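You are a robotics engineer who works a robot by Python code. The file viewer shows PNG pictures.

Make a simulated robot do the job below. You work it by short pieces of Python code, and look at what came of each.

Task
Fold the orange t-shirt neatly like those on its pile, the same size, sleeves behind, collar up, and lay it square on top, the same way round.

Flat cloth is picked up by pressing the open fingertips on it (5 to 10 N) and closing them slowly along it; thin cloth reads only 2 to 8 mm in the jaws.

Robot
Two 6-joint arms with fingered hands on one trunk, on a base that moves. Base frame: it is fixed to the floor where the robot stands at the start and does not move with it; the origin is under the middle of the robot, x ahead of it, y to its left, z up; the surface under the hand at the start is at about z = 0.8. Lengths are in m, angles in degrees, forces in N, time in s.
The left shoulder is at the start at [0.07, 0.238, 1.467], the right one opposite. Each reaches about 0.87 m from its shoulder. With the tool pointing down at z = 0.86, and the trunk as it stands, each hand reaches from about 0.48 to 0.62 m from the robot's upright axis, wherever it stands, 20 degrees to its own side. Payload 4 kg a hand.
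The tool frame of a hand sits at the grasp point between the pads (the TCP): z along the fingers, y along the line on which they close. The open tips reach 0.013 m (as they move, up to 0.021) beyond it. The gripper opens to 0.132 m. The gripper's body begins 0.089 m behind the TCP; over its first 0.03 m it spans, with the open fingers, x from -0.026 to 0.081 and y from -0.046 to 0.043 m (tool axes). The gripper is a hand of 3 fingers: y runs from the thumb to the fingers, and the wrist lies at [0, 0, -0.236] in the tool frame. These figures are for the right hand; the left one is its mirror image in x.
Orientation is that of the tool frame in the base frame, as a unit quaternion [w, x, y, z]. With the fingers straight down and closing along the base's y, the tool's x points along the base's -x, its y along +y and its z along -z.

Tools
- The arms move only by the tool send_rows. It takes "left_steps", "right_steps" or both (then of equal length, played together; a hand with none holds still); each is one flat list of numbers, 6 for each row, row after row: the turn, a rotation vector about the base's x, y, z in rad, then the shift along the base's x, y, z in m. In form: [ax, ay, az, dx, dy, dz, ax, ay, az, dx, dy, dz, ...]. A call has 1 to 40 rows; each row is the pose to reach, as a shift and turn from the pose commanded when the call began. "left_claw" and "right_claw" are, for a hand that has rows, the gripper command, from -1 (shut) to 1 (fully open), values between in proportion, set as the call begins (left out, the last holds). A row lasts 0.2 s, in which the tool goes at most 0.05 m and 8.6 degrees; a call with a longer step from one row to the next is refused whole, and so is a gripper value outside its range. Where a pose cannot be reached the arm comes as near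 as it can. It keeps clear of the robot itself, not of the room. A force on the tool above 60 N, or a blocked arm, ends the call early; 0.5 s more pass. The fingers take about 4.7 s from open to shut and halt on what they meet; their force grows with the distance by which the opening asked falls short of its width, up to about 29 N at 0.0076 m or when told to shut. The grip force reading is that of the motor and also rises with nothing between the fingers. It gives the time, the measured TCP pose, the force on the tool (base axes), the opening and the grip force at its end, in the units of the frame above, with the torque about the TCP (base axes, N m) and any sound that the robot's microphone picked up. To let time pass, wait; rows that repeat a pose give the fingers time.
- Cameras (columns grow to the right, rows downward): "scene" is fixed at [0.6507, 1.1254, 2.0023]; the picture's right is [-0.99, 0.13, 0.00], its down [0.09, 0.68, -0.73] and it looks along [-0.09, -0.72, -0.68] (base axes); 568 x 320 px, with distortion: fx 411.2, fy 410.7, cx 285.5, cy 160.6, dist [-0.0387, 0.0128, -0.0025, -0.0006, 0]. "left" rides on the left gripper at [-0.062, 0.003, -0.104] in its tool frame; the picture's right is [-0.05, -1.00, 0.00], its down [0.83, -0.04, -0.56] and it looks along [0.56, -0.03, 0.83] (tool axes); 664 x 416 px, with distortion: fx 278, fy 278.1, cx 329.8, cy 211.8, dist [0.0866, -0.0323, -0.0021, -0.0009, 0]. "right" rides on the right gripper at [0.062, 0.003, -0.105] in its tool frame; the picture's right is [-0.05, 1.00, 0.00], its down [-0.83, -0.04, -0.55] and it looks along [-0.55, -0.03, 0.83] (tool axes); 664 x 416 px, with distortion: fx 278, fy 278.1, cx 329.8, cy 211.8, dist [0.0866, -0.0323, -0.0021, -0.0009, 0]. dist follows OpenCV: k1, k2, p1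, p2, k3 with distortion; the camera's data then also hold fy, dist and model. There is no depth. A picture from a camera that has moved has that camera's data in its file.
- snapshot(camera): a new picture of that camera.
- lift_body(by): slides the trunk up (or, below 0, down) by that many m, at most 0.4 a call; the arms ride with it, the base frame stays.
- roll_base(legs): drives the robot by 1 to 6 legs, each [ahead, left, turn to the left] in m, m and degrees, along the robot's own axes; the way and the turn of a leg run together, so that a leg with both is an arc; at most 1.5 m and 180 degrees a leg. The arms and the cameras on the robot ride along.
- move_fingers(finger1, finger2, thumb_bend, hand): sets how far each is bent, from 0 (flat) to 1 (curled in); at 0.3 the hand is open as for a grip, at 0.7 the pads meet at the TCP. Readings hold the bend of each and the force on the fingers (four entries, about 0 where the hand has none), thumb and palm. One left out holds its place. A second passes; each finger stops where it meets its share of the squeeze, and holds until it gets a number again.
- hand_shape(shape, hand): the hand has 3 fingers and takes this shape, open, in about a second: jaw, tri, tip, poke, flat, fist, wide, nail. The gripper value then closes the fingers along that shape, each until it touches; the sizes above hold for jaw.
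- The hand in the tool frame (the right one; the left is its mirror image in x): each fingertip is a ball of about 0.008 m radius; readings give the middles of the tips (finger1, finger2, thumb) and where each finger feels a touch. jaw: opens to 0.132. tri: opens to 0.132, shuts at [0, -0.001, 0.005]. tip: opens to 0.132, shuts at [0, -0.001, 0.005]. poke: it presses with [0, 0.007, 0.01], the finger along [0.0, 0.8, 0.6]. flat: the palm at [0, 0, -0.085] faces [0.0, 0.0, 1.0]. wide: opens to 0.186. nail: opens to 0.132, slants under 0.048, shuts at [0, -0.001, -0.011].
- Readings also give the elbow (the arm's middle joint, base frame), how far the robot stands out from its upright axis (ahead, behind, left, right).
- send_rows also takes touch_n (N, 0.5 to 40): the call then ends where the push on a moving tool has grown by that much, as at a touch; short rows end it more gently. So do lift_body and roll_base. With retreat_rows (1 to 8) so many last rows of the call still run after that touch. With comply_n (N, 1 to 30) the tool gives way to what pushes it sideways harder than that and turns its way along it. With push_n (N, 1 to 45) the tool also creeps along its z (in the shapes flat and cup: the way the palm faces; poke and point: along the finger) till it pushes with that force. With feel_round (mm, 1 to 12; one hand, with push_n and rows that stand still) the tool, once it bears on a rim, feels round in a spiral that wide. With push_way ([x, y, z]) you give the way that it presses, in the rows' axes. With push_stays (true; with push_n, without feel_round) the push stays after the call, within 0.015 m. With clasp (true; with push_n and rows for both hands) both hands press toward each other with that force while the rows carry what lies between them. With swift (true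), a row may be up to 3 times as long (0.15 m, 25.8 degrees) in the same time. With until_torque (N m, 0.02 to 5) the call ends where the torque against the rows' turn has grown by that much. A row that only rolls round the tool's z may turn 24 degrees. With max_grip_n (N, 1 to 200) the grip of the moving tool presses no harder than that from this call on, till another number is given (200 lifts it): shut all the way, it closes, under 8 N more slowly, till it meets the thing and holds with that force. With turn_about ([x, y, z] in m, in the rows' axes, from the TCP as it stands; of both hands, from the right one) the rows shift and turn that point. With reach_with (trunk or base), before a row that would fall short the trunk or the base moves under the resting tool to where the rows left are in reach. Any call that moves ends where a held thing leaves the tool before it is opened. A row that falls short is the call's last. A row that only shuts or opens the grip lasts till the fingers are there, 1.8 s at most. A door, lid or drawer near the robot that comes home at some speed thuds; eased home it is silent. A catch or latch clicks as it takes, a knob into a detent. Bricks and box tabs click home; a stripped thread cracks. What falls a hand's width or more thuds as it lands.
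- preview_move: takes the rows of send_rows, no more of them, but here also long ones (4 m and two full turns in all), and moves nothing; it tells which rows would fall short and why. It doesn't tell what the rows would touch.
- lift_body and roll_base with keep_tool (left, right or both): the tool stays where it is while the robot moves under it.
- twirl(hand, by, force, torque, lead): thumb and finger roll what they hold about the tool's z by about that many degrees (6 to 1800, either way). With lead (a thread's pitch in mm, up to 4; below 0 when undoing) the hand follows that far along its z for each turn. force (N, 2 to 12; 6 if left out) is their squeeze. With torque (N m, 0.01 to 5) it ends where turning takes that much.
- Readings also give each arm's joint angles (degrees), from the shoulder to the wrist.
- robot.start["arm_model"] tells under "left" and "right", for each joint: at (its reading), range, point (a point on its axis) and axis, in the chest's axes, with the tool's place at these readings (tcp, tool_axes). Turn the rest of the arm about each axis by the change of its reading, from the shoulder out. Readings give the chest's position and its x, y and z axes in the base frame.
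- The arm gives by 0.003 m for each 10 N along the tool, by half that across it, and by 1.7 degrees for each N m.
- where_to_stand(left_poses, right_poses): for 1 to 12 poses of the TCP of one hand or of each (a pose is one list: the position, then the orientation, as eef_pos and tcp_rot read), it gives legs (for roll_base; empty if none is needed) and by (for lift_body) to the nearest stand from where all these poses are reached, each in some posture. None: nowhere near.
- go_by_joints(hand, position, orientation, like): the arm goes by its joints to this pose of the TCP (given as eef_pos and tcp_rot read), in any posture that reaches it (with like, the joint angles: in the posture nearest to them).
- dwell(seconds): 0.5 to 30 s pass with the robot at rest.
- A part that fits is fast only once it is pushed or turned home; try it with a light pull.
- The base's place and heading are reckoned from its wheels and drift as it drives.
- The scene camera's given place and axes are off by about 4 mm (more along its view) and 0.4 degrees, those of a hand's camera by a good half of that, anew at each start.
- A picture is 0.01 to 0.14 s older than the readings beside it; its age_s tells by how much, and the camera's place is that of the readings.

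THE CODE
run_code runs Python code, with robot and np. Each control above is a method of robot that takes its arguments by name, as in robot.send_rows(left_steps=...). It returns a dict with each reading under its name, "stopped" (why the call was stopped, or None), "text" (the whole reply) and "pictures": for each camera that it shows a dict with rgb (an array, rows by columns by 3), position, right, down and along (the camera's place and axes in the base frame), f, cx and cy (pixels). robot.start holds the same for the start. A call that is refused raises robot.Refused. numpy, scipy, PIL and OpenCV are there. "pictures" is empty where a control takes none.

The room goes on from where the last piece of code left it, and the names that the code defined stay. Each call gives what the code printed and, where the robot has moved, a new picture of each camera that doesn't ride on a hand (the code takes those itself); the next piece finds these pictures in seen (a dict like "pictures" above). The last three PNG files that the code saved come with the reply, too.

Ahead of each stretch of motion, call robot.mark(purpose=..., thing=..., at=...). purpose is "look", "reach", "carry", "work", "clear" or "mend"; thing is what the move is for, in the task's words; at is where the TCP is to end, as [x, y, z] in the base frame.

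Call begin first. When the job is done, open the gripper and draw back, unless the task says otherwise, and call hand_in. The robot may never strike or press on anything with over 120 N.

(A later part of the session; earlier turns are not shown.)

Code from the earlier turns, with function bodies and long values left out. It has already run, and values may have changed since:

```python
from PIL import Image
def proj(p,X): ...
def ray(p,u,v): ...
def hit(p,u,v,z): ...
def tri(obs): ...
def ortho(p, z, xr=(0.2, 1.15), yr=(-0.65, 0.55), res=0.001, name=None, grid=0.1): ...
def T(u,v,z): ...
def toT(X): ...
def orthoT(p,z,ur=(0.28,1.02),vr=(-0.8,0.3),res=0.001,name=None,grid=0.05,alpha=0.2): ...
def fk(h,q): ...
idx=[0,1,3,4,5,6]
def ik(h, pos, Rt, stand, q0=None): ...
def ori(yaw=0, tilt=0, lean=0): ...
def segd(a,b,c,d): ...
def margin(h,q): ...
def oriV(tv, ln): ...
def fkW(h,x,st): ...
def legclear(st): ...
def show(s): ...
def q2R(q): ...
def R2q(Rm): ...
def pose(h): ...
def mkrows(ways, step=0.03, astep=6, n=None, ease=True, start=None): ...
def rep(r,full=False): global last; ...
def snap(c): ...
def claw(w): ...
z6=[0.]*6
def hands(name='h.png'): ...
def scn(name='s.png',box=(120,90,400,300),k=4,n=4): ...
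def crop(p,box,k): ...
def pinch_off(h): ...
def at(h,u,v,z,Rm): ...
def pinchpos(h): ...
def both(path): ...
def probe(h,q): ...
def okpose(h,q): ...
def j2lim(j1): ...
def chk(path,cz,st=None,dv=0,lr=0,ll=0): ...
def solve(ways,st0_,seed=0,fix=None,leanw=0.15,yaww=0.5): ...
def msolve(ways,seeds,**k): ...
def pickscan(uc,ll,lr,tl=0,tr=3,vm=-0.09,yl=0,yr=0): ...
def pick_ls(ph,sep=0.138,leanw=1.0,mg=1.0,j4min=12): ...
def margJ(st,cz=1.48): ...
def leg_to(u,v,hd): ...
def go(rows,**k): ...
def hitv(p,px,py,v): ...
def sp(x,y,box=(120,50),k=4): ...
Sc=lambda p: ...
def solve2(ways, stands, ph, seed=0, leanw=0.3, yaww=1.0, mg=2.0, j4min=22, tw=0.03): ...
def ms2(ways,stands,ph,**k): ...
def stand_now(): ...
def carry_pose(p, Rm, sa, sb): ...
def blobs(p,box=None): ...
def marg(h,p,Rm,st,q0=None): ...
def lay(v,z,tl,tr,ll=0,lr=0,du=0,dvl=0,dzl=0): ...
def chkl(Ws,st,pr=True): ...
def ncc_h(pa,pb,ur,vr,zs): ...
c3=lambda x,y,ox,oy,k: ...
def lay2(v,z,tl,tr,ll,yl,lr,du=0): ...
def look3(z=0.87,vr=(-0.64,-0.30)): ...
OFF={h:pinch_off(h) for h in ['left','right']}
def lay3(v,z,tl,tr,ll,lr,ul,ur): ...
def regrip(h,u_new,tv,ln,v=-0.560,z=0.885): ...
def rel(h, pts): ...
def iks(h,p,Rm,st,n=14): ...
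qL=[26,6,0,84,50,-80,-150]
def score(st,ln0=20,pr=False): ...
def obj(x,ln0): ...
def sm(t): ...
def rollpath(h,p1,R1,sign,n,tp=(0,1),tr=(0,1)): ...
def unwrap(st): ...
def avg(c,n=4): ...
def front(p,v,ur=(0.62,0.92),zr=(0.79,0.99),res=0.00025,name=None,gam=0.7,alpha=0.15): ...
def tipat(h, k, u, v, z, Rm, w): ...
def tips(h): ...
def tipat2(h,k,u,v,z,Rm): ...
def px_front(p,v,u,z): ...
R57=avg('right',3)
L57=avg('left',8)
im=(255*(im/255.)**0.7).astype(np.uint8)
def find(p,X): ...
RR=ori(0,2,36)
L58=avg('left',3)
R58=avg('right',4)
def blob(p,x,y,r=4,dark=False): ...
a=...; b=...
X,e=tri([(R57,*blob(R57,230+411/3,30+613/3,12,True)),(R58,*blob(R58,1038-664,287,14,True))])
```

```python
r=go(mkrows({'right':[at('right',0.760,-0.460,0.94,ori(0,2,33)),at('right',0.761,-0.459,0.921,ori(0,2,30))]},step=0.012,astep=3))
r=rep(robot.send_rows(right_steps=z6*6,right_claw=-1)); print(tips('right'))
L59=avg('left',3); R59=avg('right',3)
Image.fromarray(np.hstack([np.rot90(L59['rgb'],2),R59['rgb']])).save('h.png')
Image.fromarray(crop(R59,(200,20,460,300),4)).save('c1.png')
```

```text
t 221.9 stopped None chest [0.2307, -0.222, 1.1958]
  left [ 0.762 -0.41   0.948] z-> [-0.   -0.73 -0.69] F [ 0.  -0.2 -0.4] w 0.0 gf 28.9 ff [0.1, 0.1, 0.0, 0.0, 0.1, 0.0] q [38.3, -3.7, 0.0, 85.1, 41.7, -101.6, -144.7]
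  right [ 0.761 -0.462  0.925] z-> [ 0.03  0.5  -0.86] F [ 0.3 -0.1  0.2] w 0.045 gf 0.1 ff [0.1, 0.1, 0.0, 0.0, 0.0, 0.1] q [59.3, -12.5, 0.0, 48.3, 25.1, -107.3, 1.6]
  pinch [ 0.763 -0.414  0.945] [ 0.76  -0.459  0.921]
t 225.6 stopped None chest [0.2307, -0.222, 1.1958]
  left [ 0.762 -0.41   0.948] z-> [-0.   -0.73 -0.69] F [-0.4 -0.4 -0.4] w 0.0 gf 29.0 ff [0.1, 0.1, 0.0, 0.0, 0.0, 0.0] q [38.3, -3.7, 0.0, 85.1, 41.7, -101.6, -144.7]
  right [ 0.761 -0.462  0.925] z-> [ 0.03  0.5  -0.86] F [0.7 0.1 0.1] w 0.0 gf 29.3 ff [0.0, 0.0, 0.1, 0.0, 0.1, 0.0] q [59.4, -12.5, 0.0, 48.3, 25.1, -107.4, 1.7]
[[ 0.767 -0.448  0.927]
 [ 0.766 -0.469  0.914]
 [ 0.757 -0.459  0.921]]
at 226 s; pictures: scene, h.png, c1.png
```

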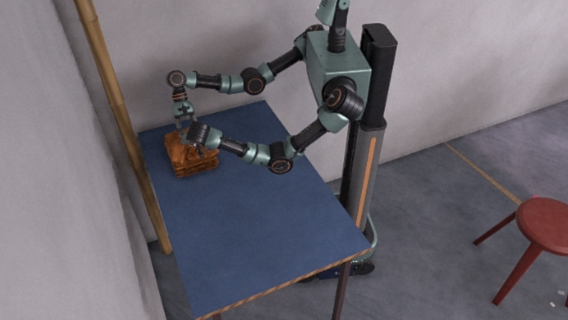

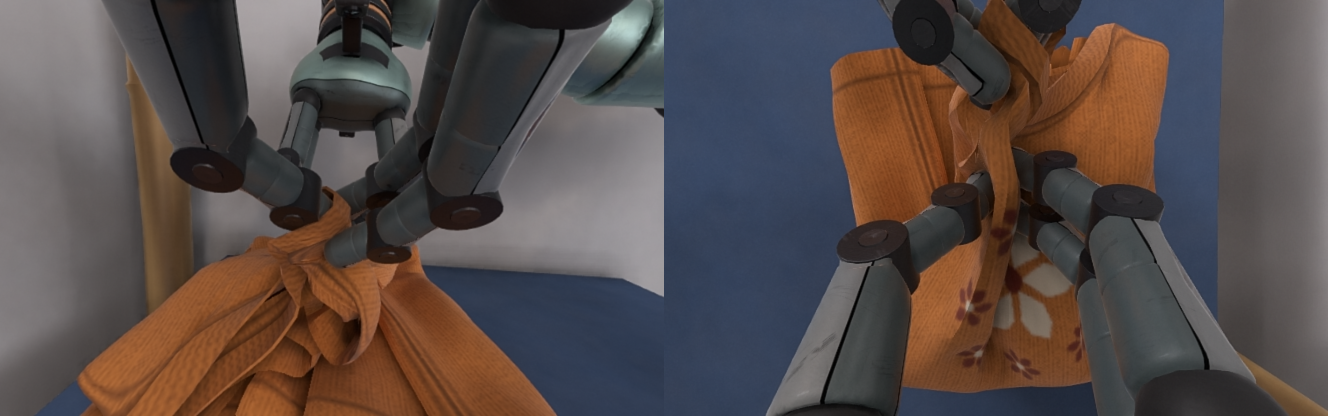

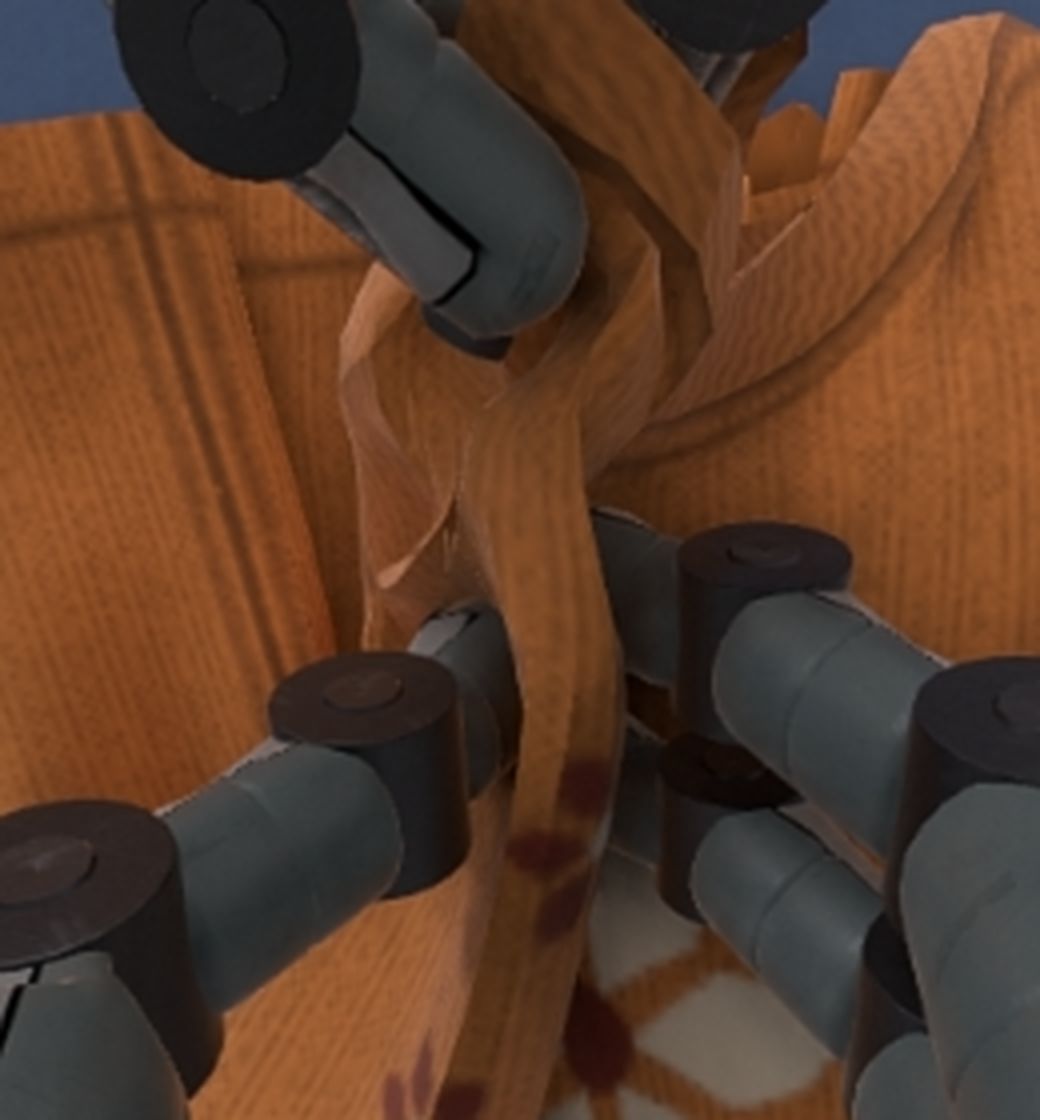

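```python
OFF['right']=pinch_off('right')
robot.mark(purpose='mend',thing='near shoulder of the orange t-shirt',at=[float(x) for x in T(0.745,-0.41,0.905)])
r=rep(robot.send_rows(left_steps=z6,left_claw=claw(0.03)))
RL=ori(180,0,50)
r=go(mkrows({'left':[at('left',0.762,-0.385,0.958,ori(180,0,48)),at('left',0.755,-0.352,0.945,RL),at('left',0.748,-0.345,0.922,RL)],
             'right':[at('right',0.762,-0.460,0.928,ori(0,2,33)),at('right',0.762,-0.463,0.938,ori(0,1,38)),at('right',0.762,-0.464,0.941,ori(0,0,40))]},step=0.015,astep=4),left_claw=claw(0.055)); print(tips('left'))
L60=avg('left',6); R60=avg('right',3)
Image.fromarray(np.hstack([np.rot90(L60['rgb'],2),R60['rgb']])).save('h.png')
front(L60,-0.42,name='f.png',ur=(0.67,0.88),zr=(0.84,0.97),res=0.00015);
```

```text
t 226.8 stopped None chest [0.2307, -0.222, 1.1958]
  left [ 0.762 -0.41   0.948] z-> [ 0.   -0.73 -0.69] F [-0.1 -0.2  0. ] w 0.0306 gf 0.0 ff [0.1, 0.1, 0.1, 0.0, 0.0, 0.0] q [38.3, -3.7, 0.0, 85.2, 41.8, -101.6, -144.7]
  right [ 0.761 -0.462  0.925] z-> [ 0.03  0.5  -0.86] F [ 0.4 -0.2 -0.2] w 0.0 gf 28.8 ff [0.0, 0.0, 0.0, 0.0, 0.1, 0.0] q [59.3, -12.5, 0.0, 48.3, 25.1, -107.4, 1.7]
t 229.2 stopped None chest [0.2306, -0.2218, 1.1958]
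  left [ 0.748 -0.341  0.925] z-> [ 0.   -0.77 -0.64] F [-0.1 -0.2  0. ] w 0.0538 gf 0.1 ff [0.0, 0.1, 0.0, 0.0, 0.0, 0.0] q [29.7, 7.9, 0.0, 92.7, 56.0, -98.7, -145.0]
  right [ 0.762 -0.467  0.945] z-> [ 0.    0.64 -0.77] F [ 0.4 -0.1 -0.4] w 0.0 gf 28.7 ff [0.0, 0.0, 0.0, 0.0, 0.0, 0.0] q [63.6, -8.5, 0.0, 40.2, 37.2, -106.7, 1.6]
  pinch [ 0.749 -0.345  0.922] [ 0.762 -0.464  0.941]
[[ 0.713 -0.337  0.913]
 [ 0.713 -0.353  0.931]
 [ 0.785 -0.345  0.922]]
at 229 s; pictures: scene, h.png, f.png
```

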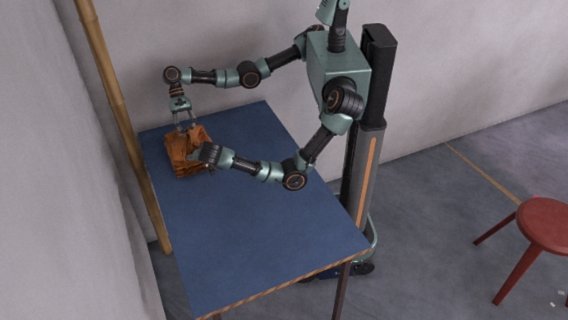

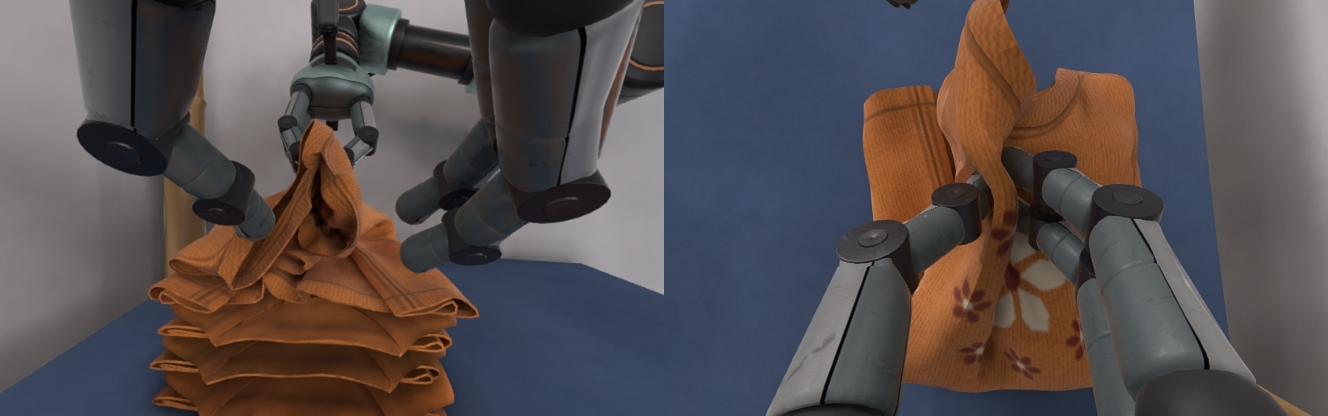

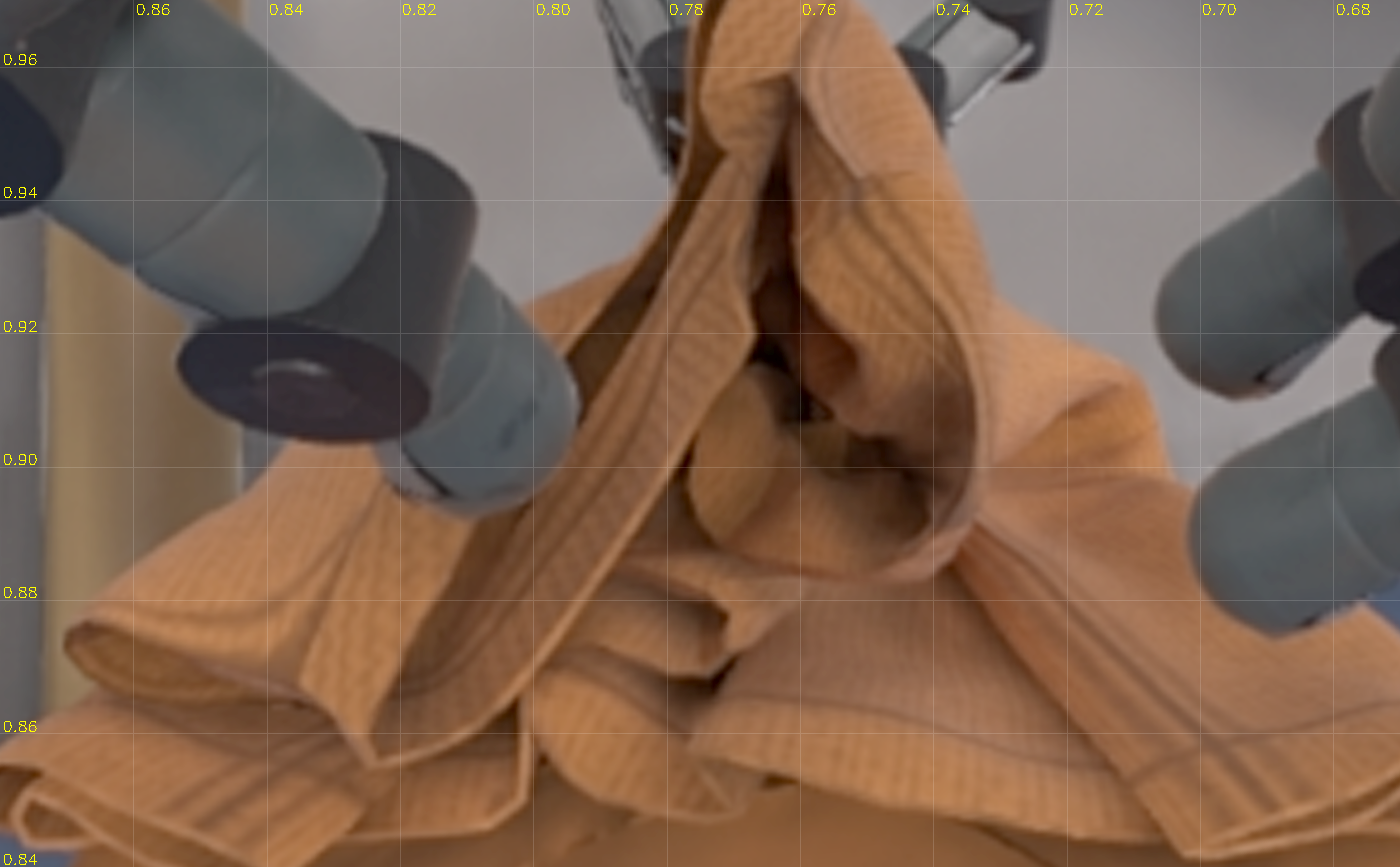

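```python
Image.fromarray(crop(R60,(230,0,420,210),5)).save('c1.png')
for nm,uz,b in [('seam mid',(0.7345,0.914),(276,92)),('band base',(0.752,0.943),(290,62))]:
    X,e=tri([(L60,*px_front(L60,-0.42,*uz)),(R60,*b)]); print(nm,toT(X),e)
orthoT(R60,0.88,ur=(0.62,0.92),vr=(-0.62,-0.32),res=0.0003,grid=0.02,alpha=0.12,name='o1.png');
```

```text
seam mid [ 0.735 -0.402  0.917] [array([-1.4,  0.2]), array([1.7, 0.2])]
band base [ 0.749 -0.403  0.944] [array([-4. ,  0.4]), array([ 5.8, -0. ])]
at 229 s; pictures: c1.png, o1.png
```

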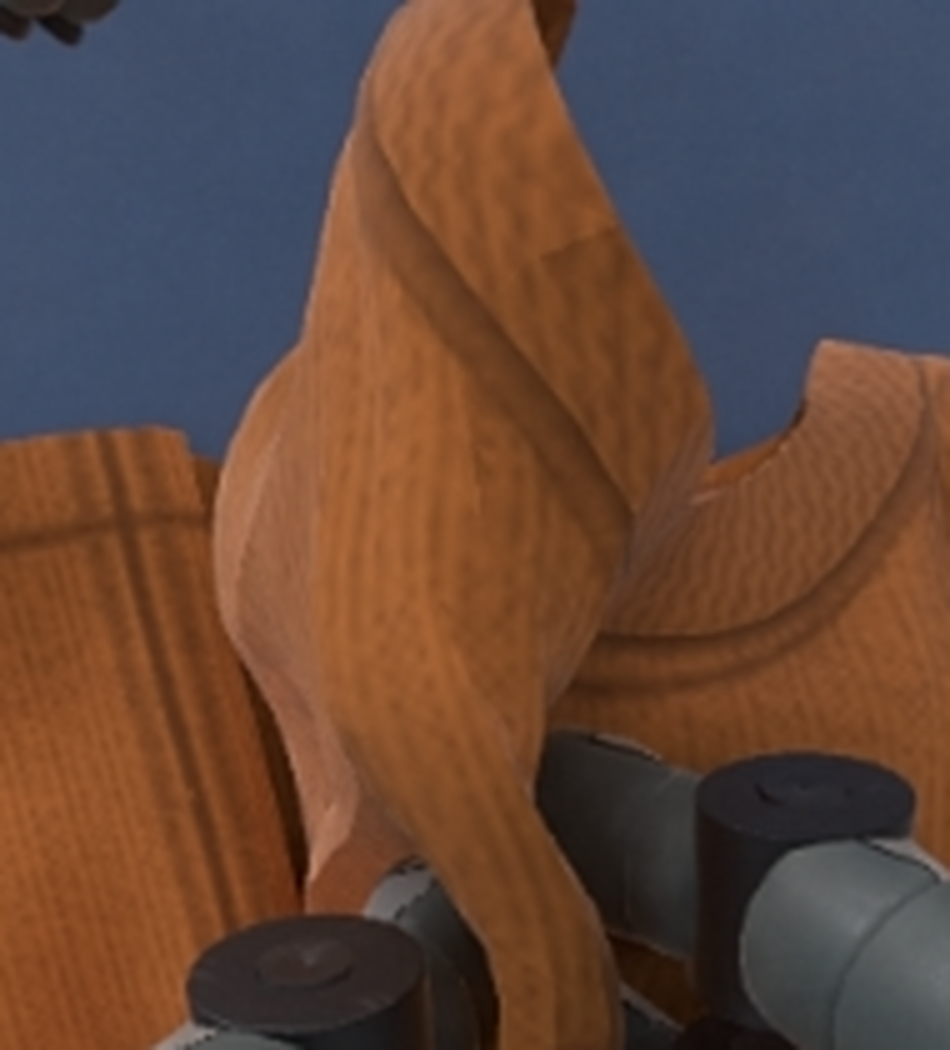

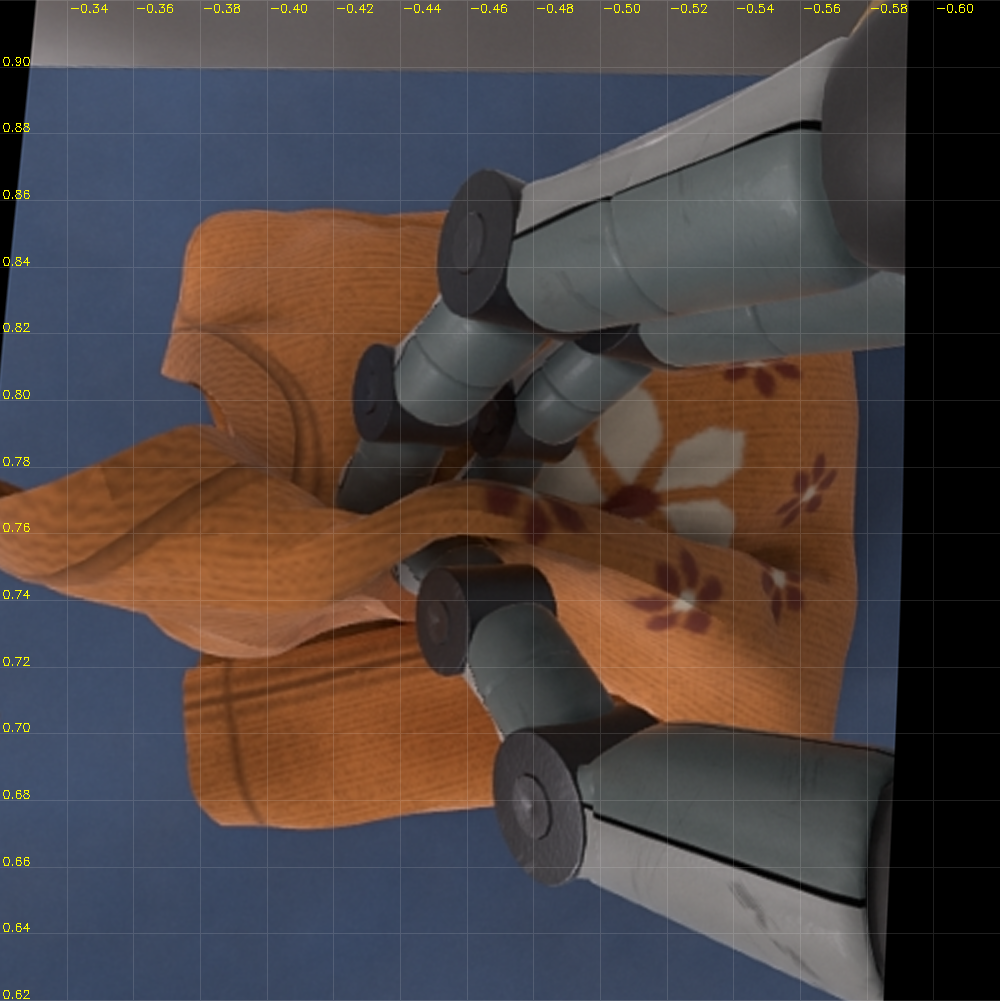

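```python
RL=ori(180,0,48)
r=go(mkrows({'left':[at('left',0.733,-0.375,0.918,RL),at('left',0.731,-0.395,0.916,RL)]},n=5),left_claw=claw(0.017))
r=go(mkrows({'left':[at('left',0.731,-0.423,0.915,RL)]},n=4)); print(tips('left'))
L61=avg('left',3); f1=front(L61,-0.415,ur=(0.66,0.84),zr=(0.86,0.97),res=0.00016)
Image.fromarray(f1).save('f.png'); R61=avg('right',3); Image.fromarray(crop(R61,(200,0,420,210),4)).save('c1.png')
```

```text
t 230.7 stopped None chest [0.2305, -0.2221, 1.1958]
  left [ 0.731 -0.392  0.919] z-> [-0.01 -0.74 -0.67] F [ 0.  -0.3  0. ] w 0.0173 gf 0.2 ff [0.0, 0.0, 0.0, 0.0, 0.1, 0.1] q [29.8, -2.0, 0.0, 93.1, 44.8, -100.9, -145.5]
  right [ 0.761 -0.468  0.945] z-> [ 0.    0.64 -0.77] F [ 0.2 -0.3 -0.6] w 0.0 gf 29.4 ff [0.1, 0.0, 0.0, 0.1, 0.0, 0.0] q [63.6, -8.5, 0.0, 40.2, 37.2, -106.7, 1.6]
  pinch [ 0.732 -0.395  0.916] [ 0.762 -0.464  0.941]
t 231.8 stopped None chest [0.2306, -0.2223, 1.1958]
  left [ 0.731 -0.419  0.919] z-> [-0.   -0.74 -0.67] F [-0.  -0.1  0. ] w 0.0173 gf 0.0 ff [0.0, 0.1, 0.0, 0.0, 0.1, 0.0] q [30.9, -6.3, 0.0, 90.8, 40.1, -99.8, -146.1]
  right [ 0.761 -0.468  0.945] z-> [ 0.    0.64 -0.77] F [ 0.3 -0.3 -0.3] w 0.0 gf 28.3 ff [0.0, 0.0, 0.1, 0.0, 0.1, 0.0] q [63.6, -8.5, 0.0, 40.2, 37.2, -106.7, 1.6]
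  pinch [ 0.732 -0.423  0.916] [ 0.762 -0.464  0.941]
[[ 0.716 -0.415  0.907]
 [ 0.715 -0.431  0.924]
 [ 0.748 -0.423  0.916]]
at 232 s; pictures: scene, f.png, c1.png
```

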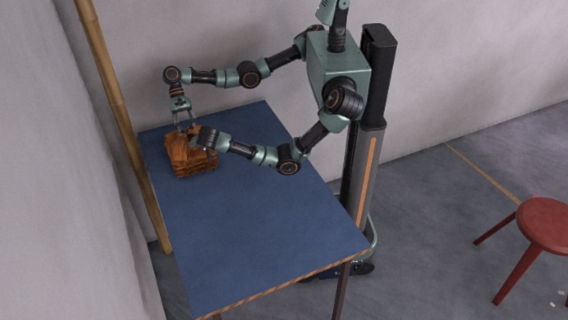

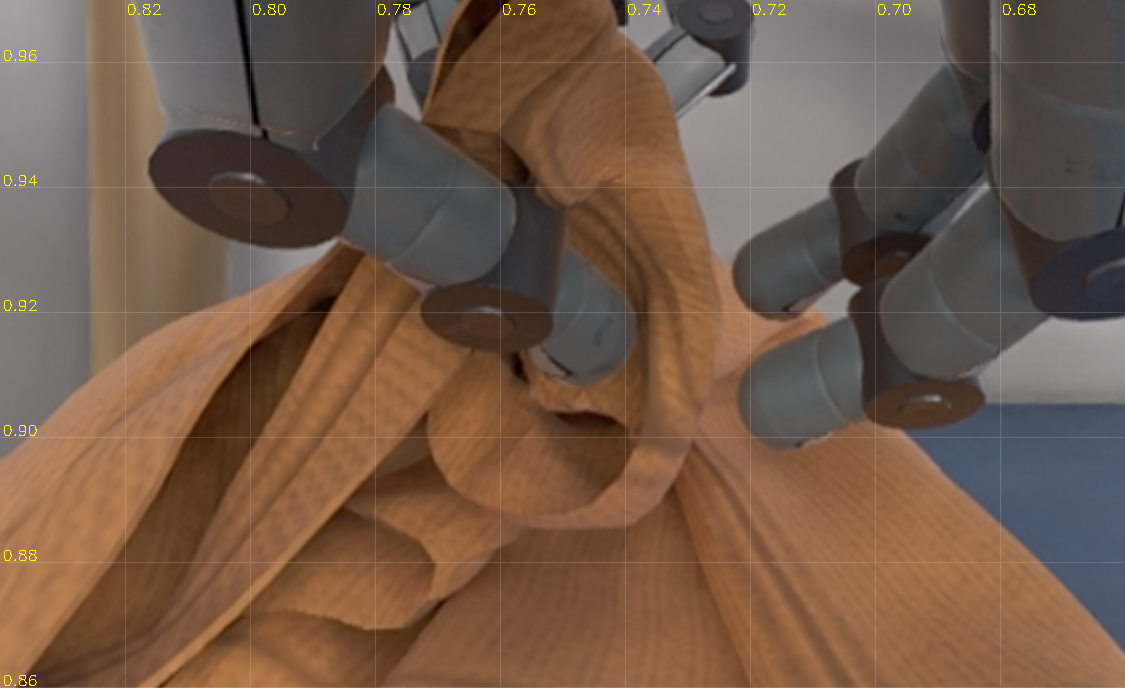

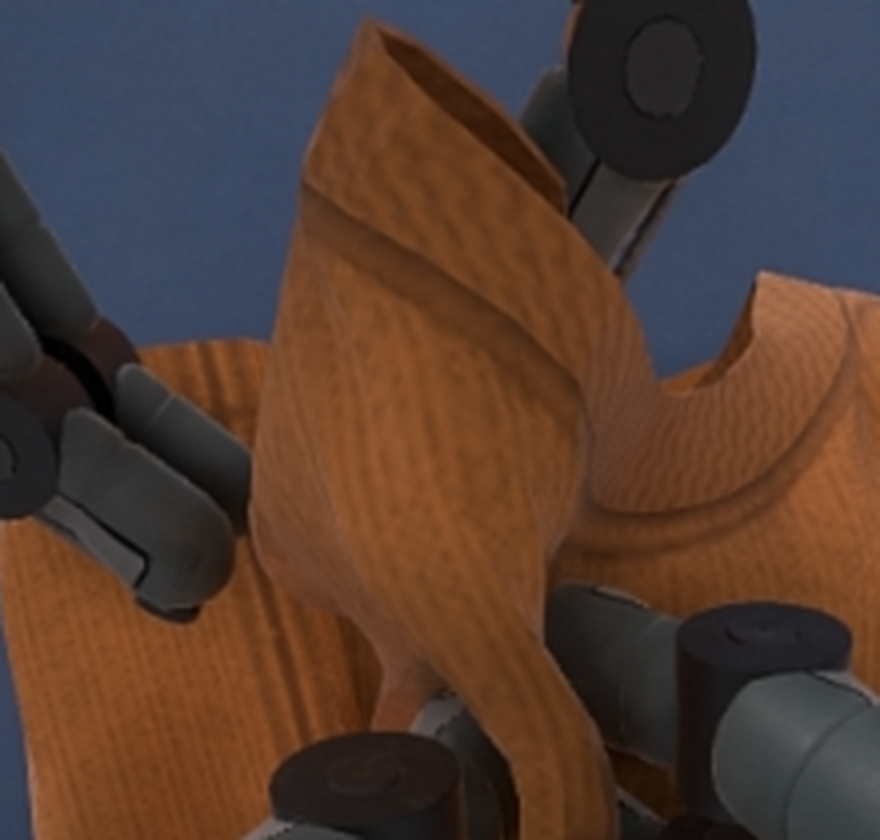

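```python
r=rep(robot.send_rows(left_steps=z6*4,left_claw=-1)); print(tips('left'))
L62=avg('left',3); f1=front(L62,-0.415,ur=(0.66,0.84),zr=(0.86,0.97),res=0.00016)
Image.fromarray(f1).save('f.png'); R62=avg('right',3); Image.fromarray(crop(R62,(200,0,420,210),4)).save('c1.png')
st=stand_now()
for pp,Rm in [((0.70,-0.41,0.91),ori(180,4,48)),((0.672,-0.408,0.89),ori(180,4,48)),((0.672,-0.408,0.89),ori(176,8,48))]:
    q,e,m,pts=marg('left',*at('left',*pp,Rm),st,qL); print(q[idx].round(0),round(e),round(m,1),toT(pts[3]))
```

```text
t 234.0 stopped None chest [0.2306, -0.2221, 1.1958]
  left [ 0.731 -0.419  0.919] z-> [-0.   -0.74 -0.67] F [ 0.1 -0.3  0. ] w 0.0 gf 28.9 ff [0.1, 0.0, 0.1, 0.1, 0.1, 0.1] q [30.9, -6.3, 0.0, 90.9, 40.1, -99.8, -146.0]
  right [ 0.761 -0.468  0.945] z-> [ 0.    0.64 -0.77] F [ 0.3 -0.3 -0.4] w 0.0 gf 28.3 ff [0.0, 0.1, 0.0, 0.0, 0.0, 0.0] q [63.6, -8.5, 0.0, 40.2, 37.2, -106.7, 1.6]
[[ 0.727 -0.416  0.905]
 [ 0.726 -0.432  0.924]
 [ 0.736 -0.423  0.916]]
[  28.   -6.   94.   42. -103. -143.] 0 6.7 [ 0.44  -0.149  0.929]
[  22.   -7.   99.   40. -103. -144.] 0 3.6 [ 0.409 -0.15   0.913]
[  26.   -6.   93.   45. -105. -144.] 0 5.8 [ 0.429 -0.147  0.922]
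at 234 s; pictures: scene, f.png, c1.png
```

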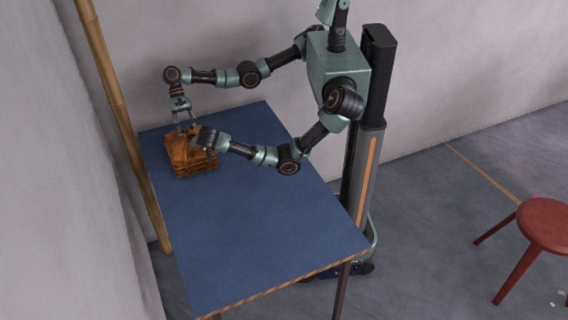

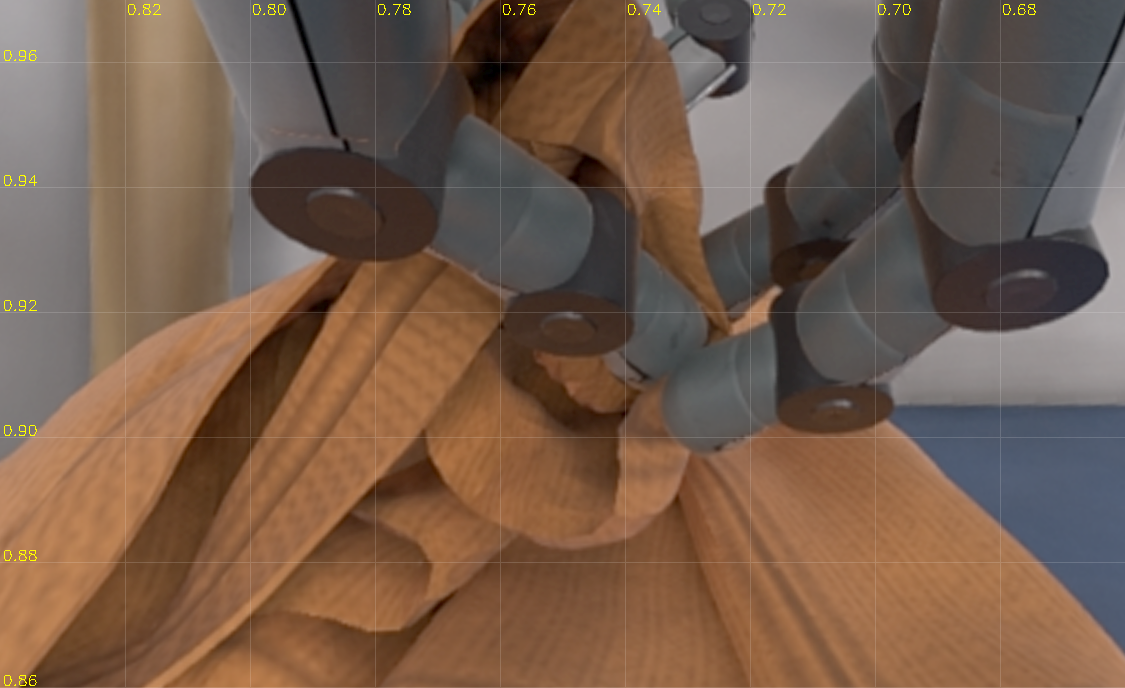

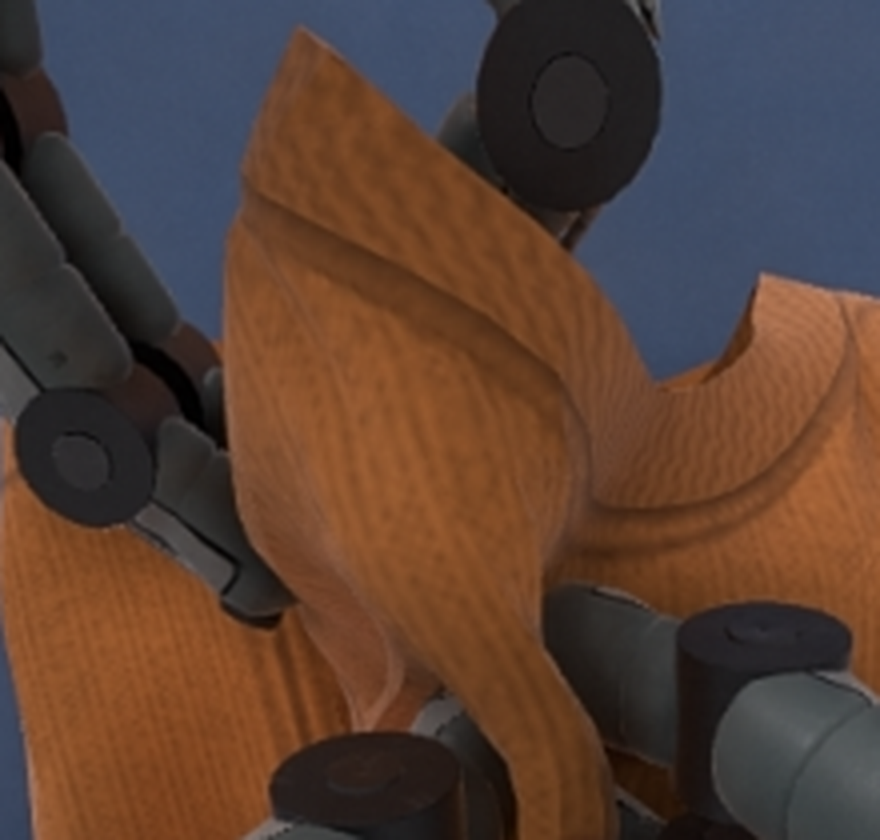

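```python
OFF['left']=pinch_off('left')
robot.mark(purpose='mend',thing='near shoulder of the orange t-shirt',at=[float(x) for x in T(0.675,-0.408,0.893)])
r=go(mkrows({'left':[at('left',0.716,-0.421,0.913,ori(180,1,48))],'right':[at('right',0.757,-0.461,0.926,ori(0,0,36))]},n=4))
r=rep(robot.send_rows(right_steps=z6,right_claw=claw(0.04)))
OFF['right']=np.array([0,0,0.005])
r=go(mkrows({'left':[at('left',0.708,-0.419,0.912,ori(179,2,48)),at('left',0.692,-0.414,0.908,ori(178,4,48))],
             'right':[at('right',0.757,-0.472,0.955,ori(0,0,37)),at('right',0.76,-0.487,1.0,ori(0,0,38))]},step=0.016),right_claw=claw(0.07))
L63=avg('left',4); R63=avg('right',3)
front(L63,-0.41,name='f.png',ur=(0.64,0.86),zr=(0.84,0.96),res=0.00016)
orthoT(R63,0.885,ur=(0.62,0.92),vr=(-0.62,-0.32),res=0.0003,grid=0.02,alpha=0.12,name='o1.png');
```

```text
t 235.3 stopped None chest [0.2305, -0.222, 1.1958]
  left [ 0.716 -0.416  0.916] z-> [-0.01 -0.74 -0.67] F [ 0.  -0.3 -0.2] w 0.0 gf 29.0 ff [0.1, 0.1, 0.0, 0.0, 0.1, 0.1] q [28.7, -6.8, 0.0, 93.9, 40.2, -101.3, -144.7]
  right [ 0.756 -0.464  0.93 ] z-> [-0.    0.59 -0.81] F [ 0.4 -0.1  0.1] w 0.0 gf 28.7 ff [0.0, 0.0, 0.0, 0.0, 0.0, 0.1] q [60.8, -10.0, 0.0, 44.3, 32.8, -107.5, 2.2]
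  pinch [ 0.716 -0.421  0.913] [ 0.757 -0.46   0.926]
t 236.4 stopped None chest [0.2305, -0.2221, 1.1958]
  left [ 0.716 -0.417  0.916] z-> [-0.01 -0.74 -0.67] F [ 0.  -0.3  0. ] w 0.0 gf 28.8 ff [0.0, 0.1, 0.1, 0.0, 0.1, 0.0] q [28.7, -6.9, 0.0, 94.0, 40.0, -101.3, -144.7]
  right [ 0.756 -0.464  0.93 ] z-> [ 0.    0.59 -0.8 ] F [0.4 0.1 0. ] w 0.0426 gf 0.1 ff [0.0, 0.1, 0.1, 0.0, 0.2, 0.0] q [60.8, -10.0, 0.0, 44.3, 32.9, -107.5, 2.2]
t 238.4 stopped None chest [0.2304, -0.2222, 1.1958]
  left [ 0.692 -0.41   0.912] z-> [-0.07 -0.74 -0.67] F [ 0.2 -0.4  0. ] w 0.0 gf 29.3 ff [0.1, 0.1, 0.1, 0.1, 0.0, 0.0] q [26.5, -6.7, 0.0, 96.7, 42.0, -104.7, -143.5]
  right [ 0.76  -0.491  1.004] z-> [ 0.    0.61 -0.8 ] F [ 0.7 -0.2 -0.5] w 0.069 gf 0.2 ff [0.1, 0.0, 0.1, 0.0, 0.1, 0.1] q [68.9, -7.1, 0.0, 41.9, 37.5, -112.7, 4.5]
  pinch [ 0.692 -0.414  0.909] [ 0.76  -0.488  1.   ]
at 238 s; pictures: scene, f.png, o1.png
```

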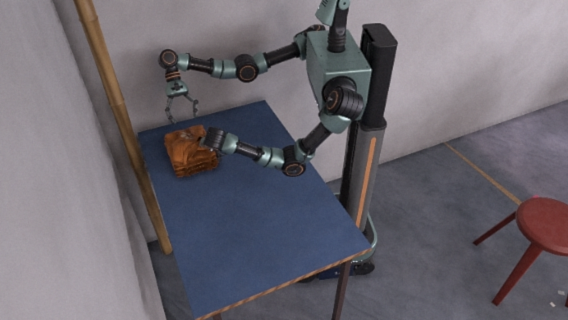

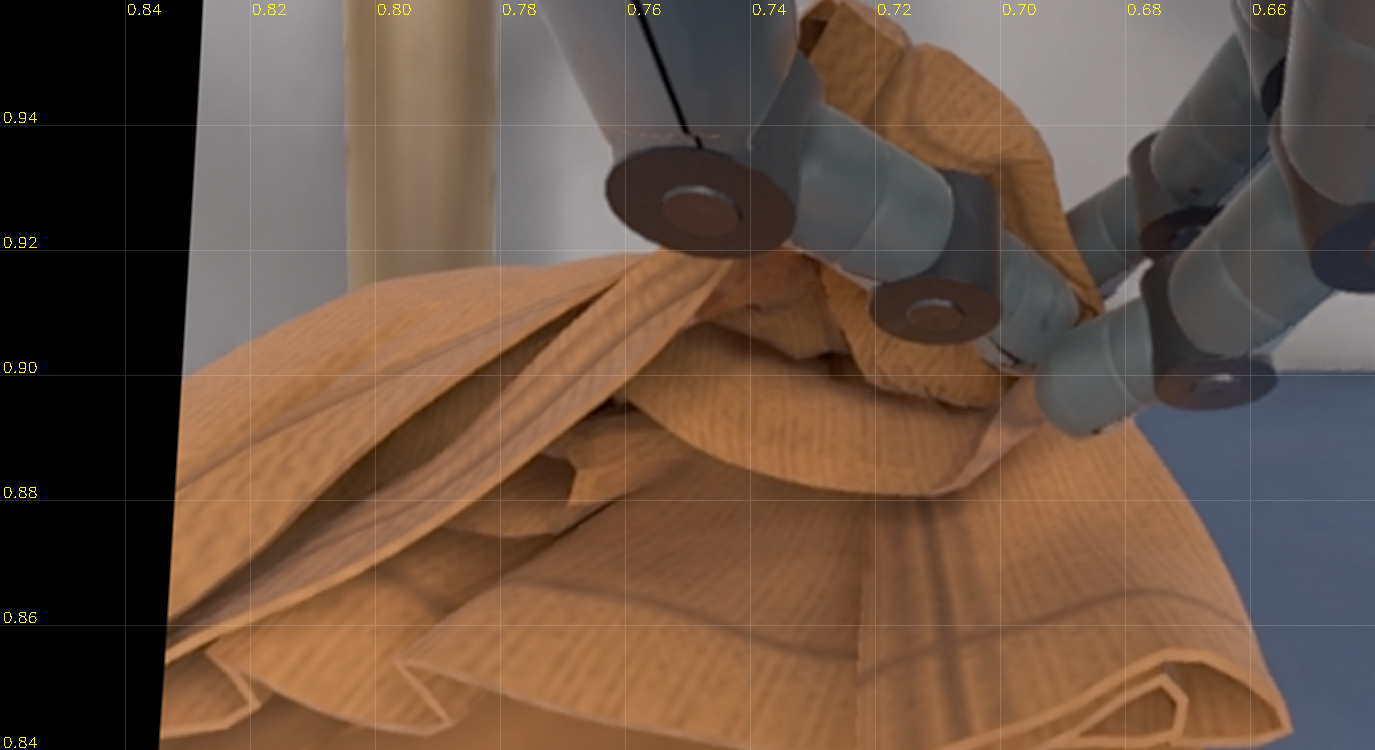

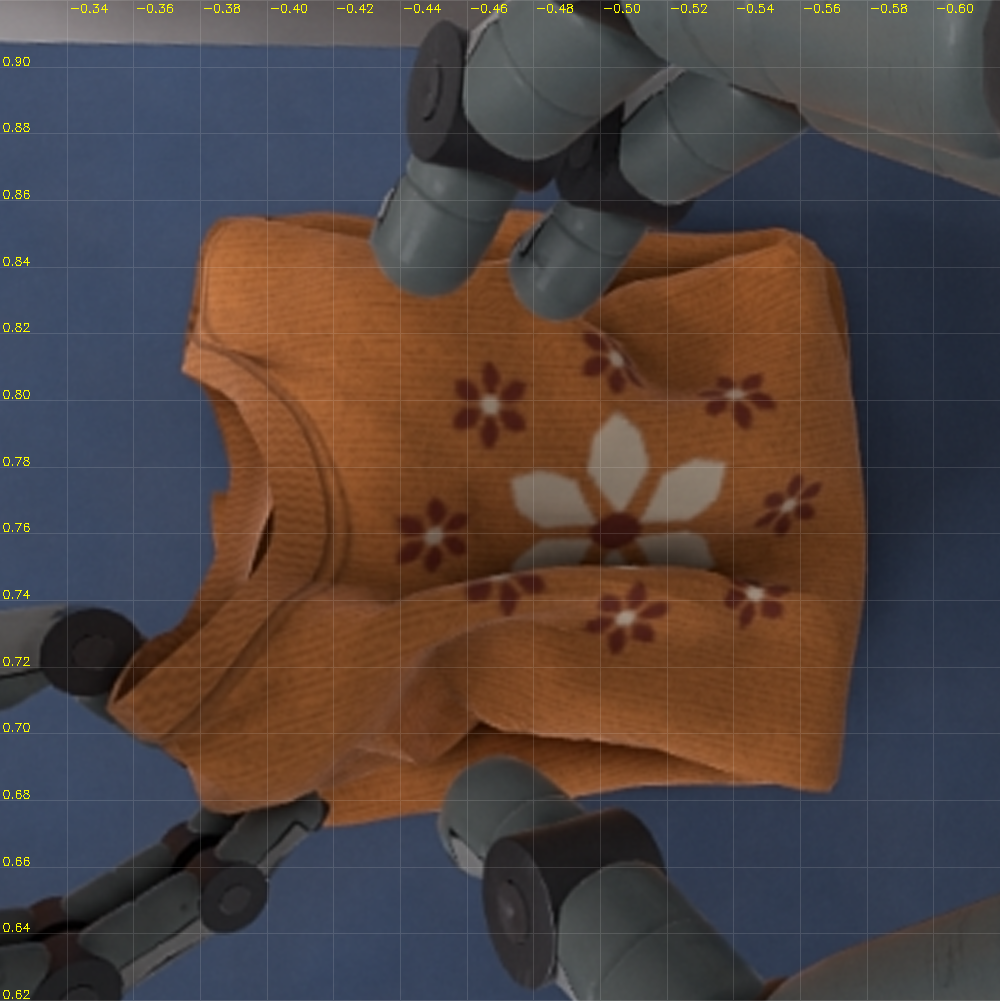

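```python
r=go(mkrows({'left':[at('left',0.672,-0.413,0.903,ori(177,7,48)),at('left',0.666,-0.412,0.889,ori(176,10,48))]},step=0.008,astep=3)); print(tips('left'))
L64=avg('left',4); R64=avg('right',3)
front(L64,-0.41,name='f.png',ur=(0.62,0.84),zr=(0.84,0.96),res=0.00016)
orthoT(R64,0.885,ur=(0.62,0.92),vr=(-0.62,-0.32),res=0.0003,grid=0.02,alpha=0.12,name='o1.png');
```

```text
t 240.0 stopped None chest [0.2305, -0.2221, 1.1958]
  left [ 0.666 -0.407  0.892] z-> [-0.16 -0.73 -0.66] F [-0.1 -0.5 -0.1] w 0.0 gf 29.0 ff [0.0, 0.0, 0.0, 0.0, 0.0, 0.0] q [24.3, -6.6, 0.0, 95.7, 44.7, -107.1, -141.7]
  right [ 0.76  -0.49   1.004] z-> [ 0.    0.61 -0.8 ] F [ 0.6  0.1 -0.3] w 0.069 gf 0.0 ff [0.0, 0.0, 0.0, 0.0, 0.1, 0.1] q [68.9, -7.1, 0.0, 42.1, 37.5, -112.7, 4.5]
  pinch [ 0.666 -0.411  0.888] [ 0.76  -0.488  1.   ]
[[ 0.66  -0.404  0.879]
 [ 0.662 -0.42   0.898]
 [ 0.671 -0.411  0.888]]
at 240 s; pictures: scene, f.png, o1.png
```

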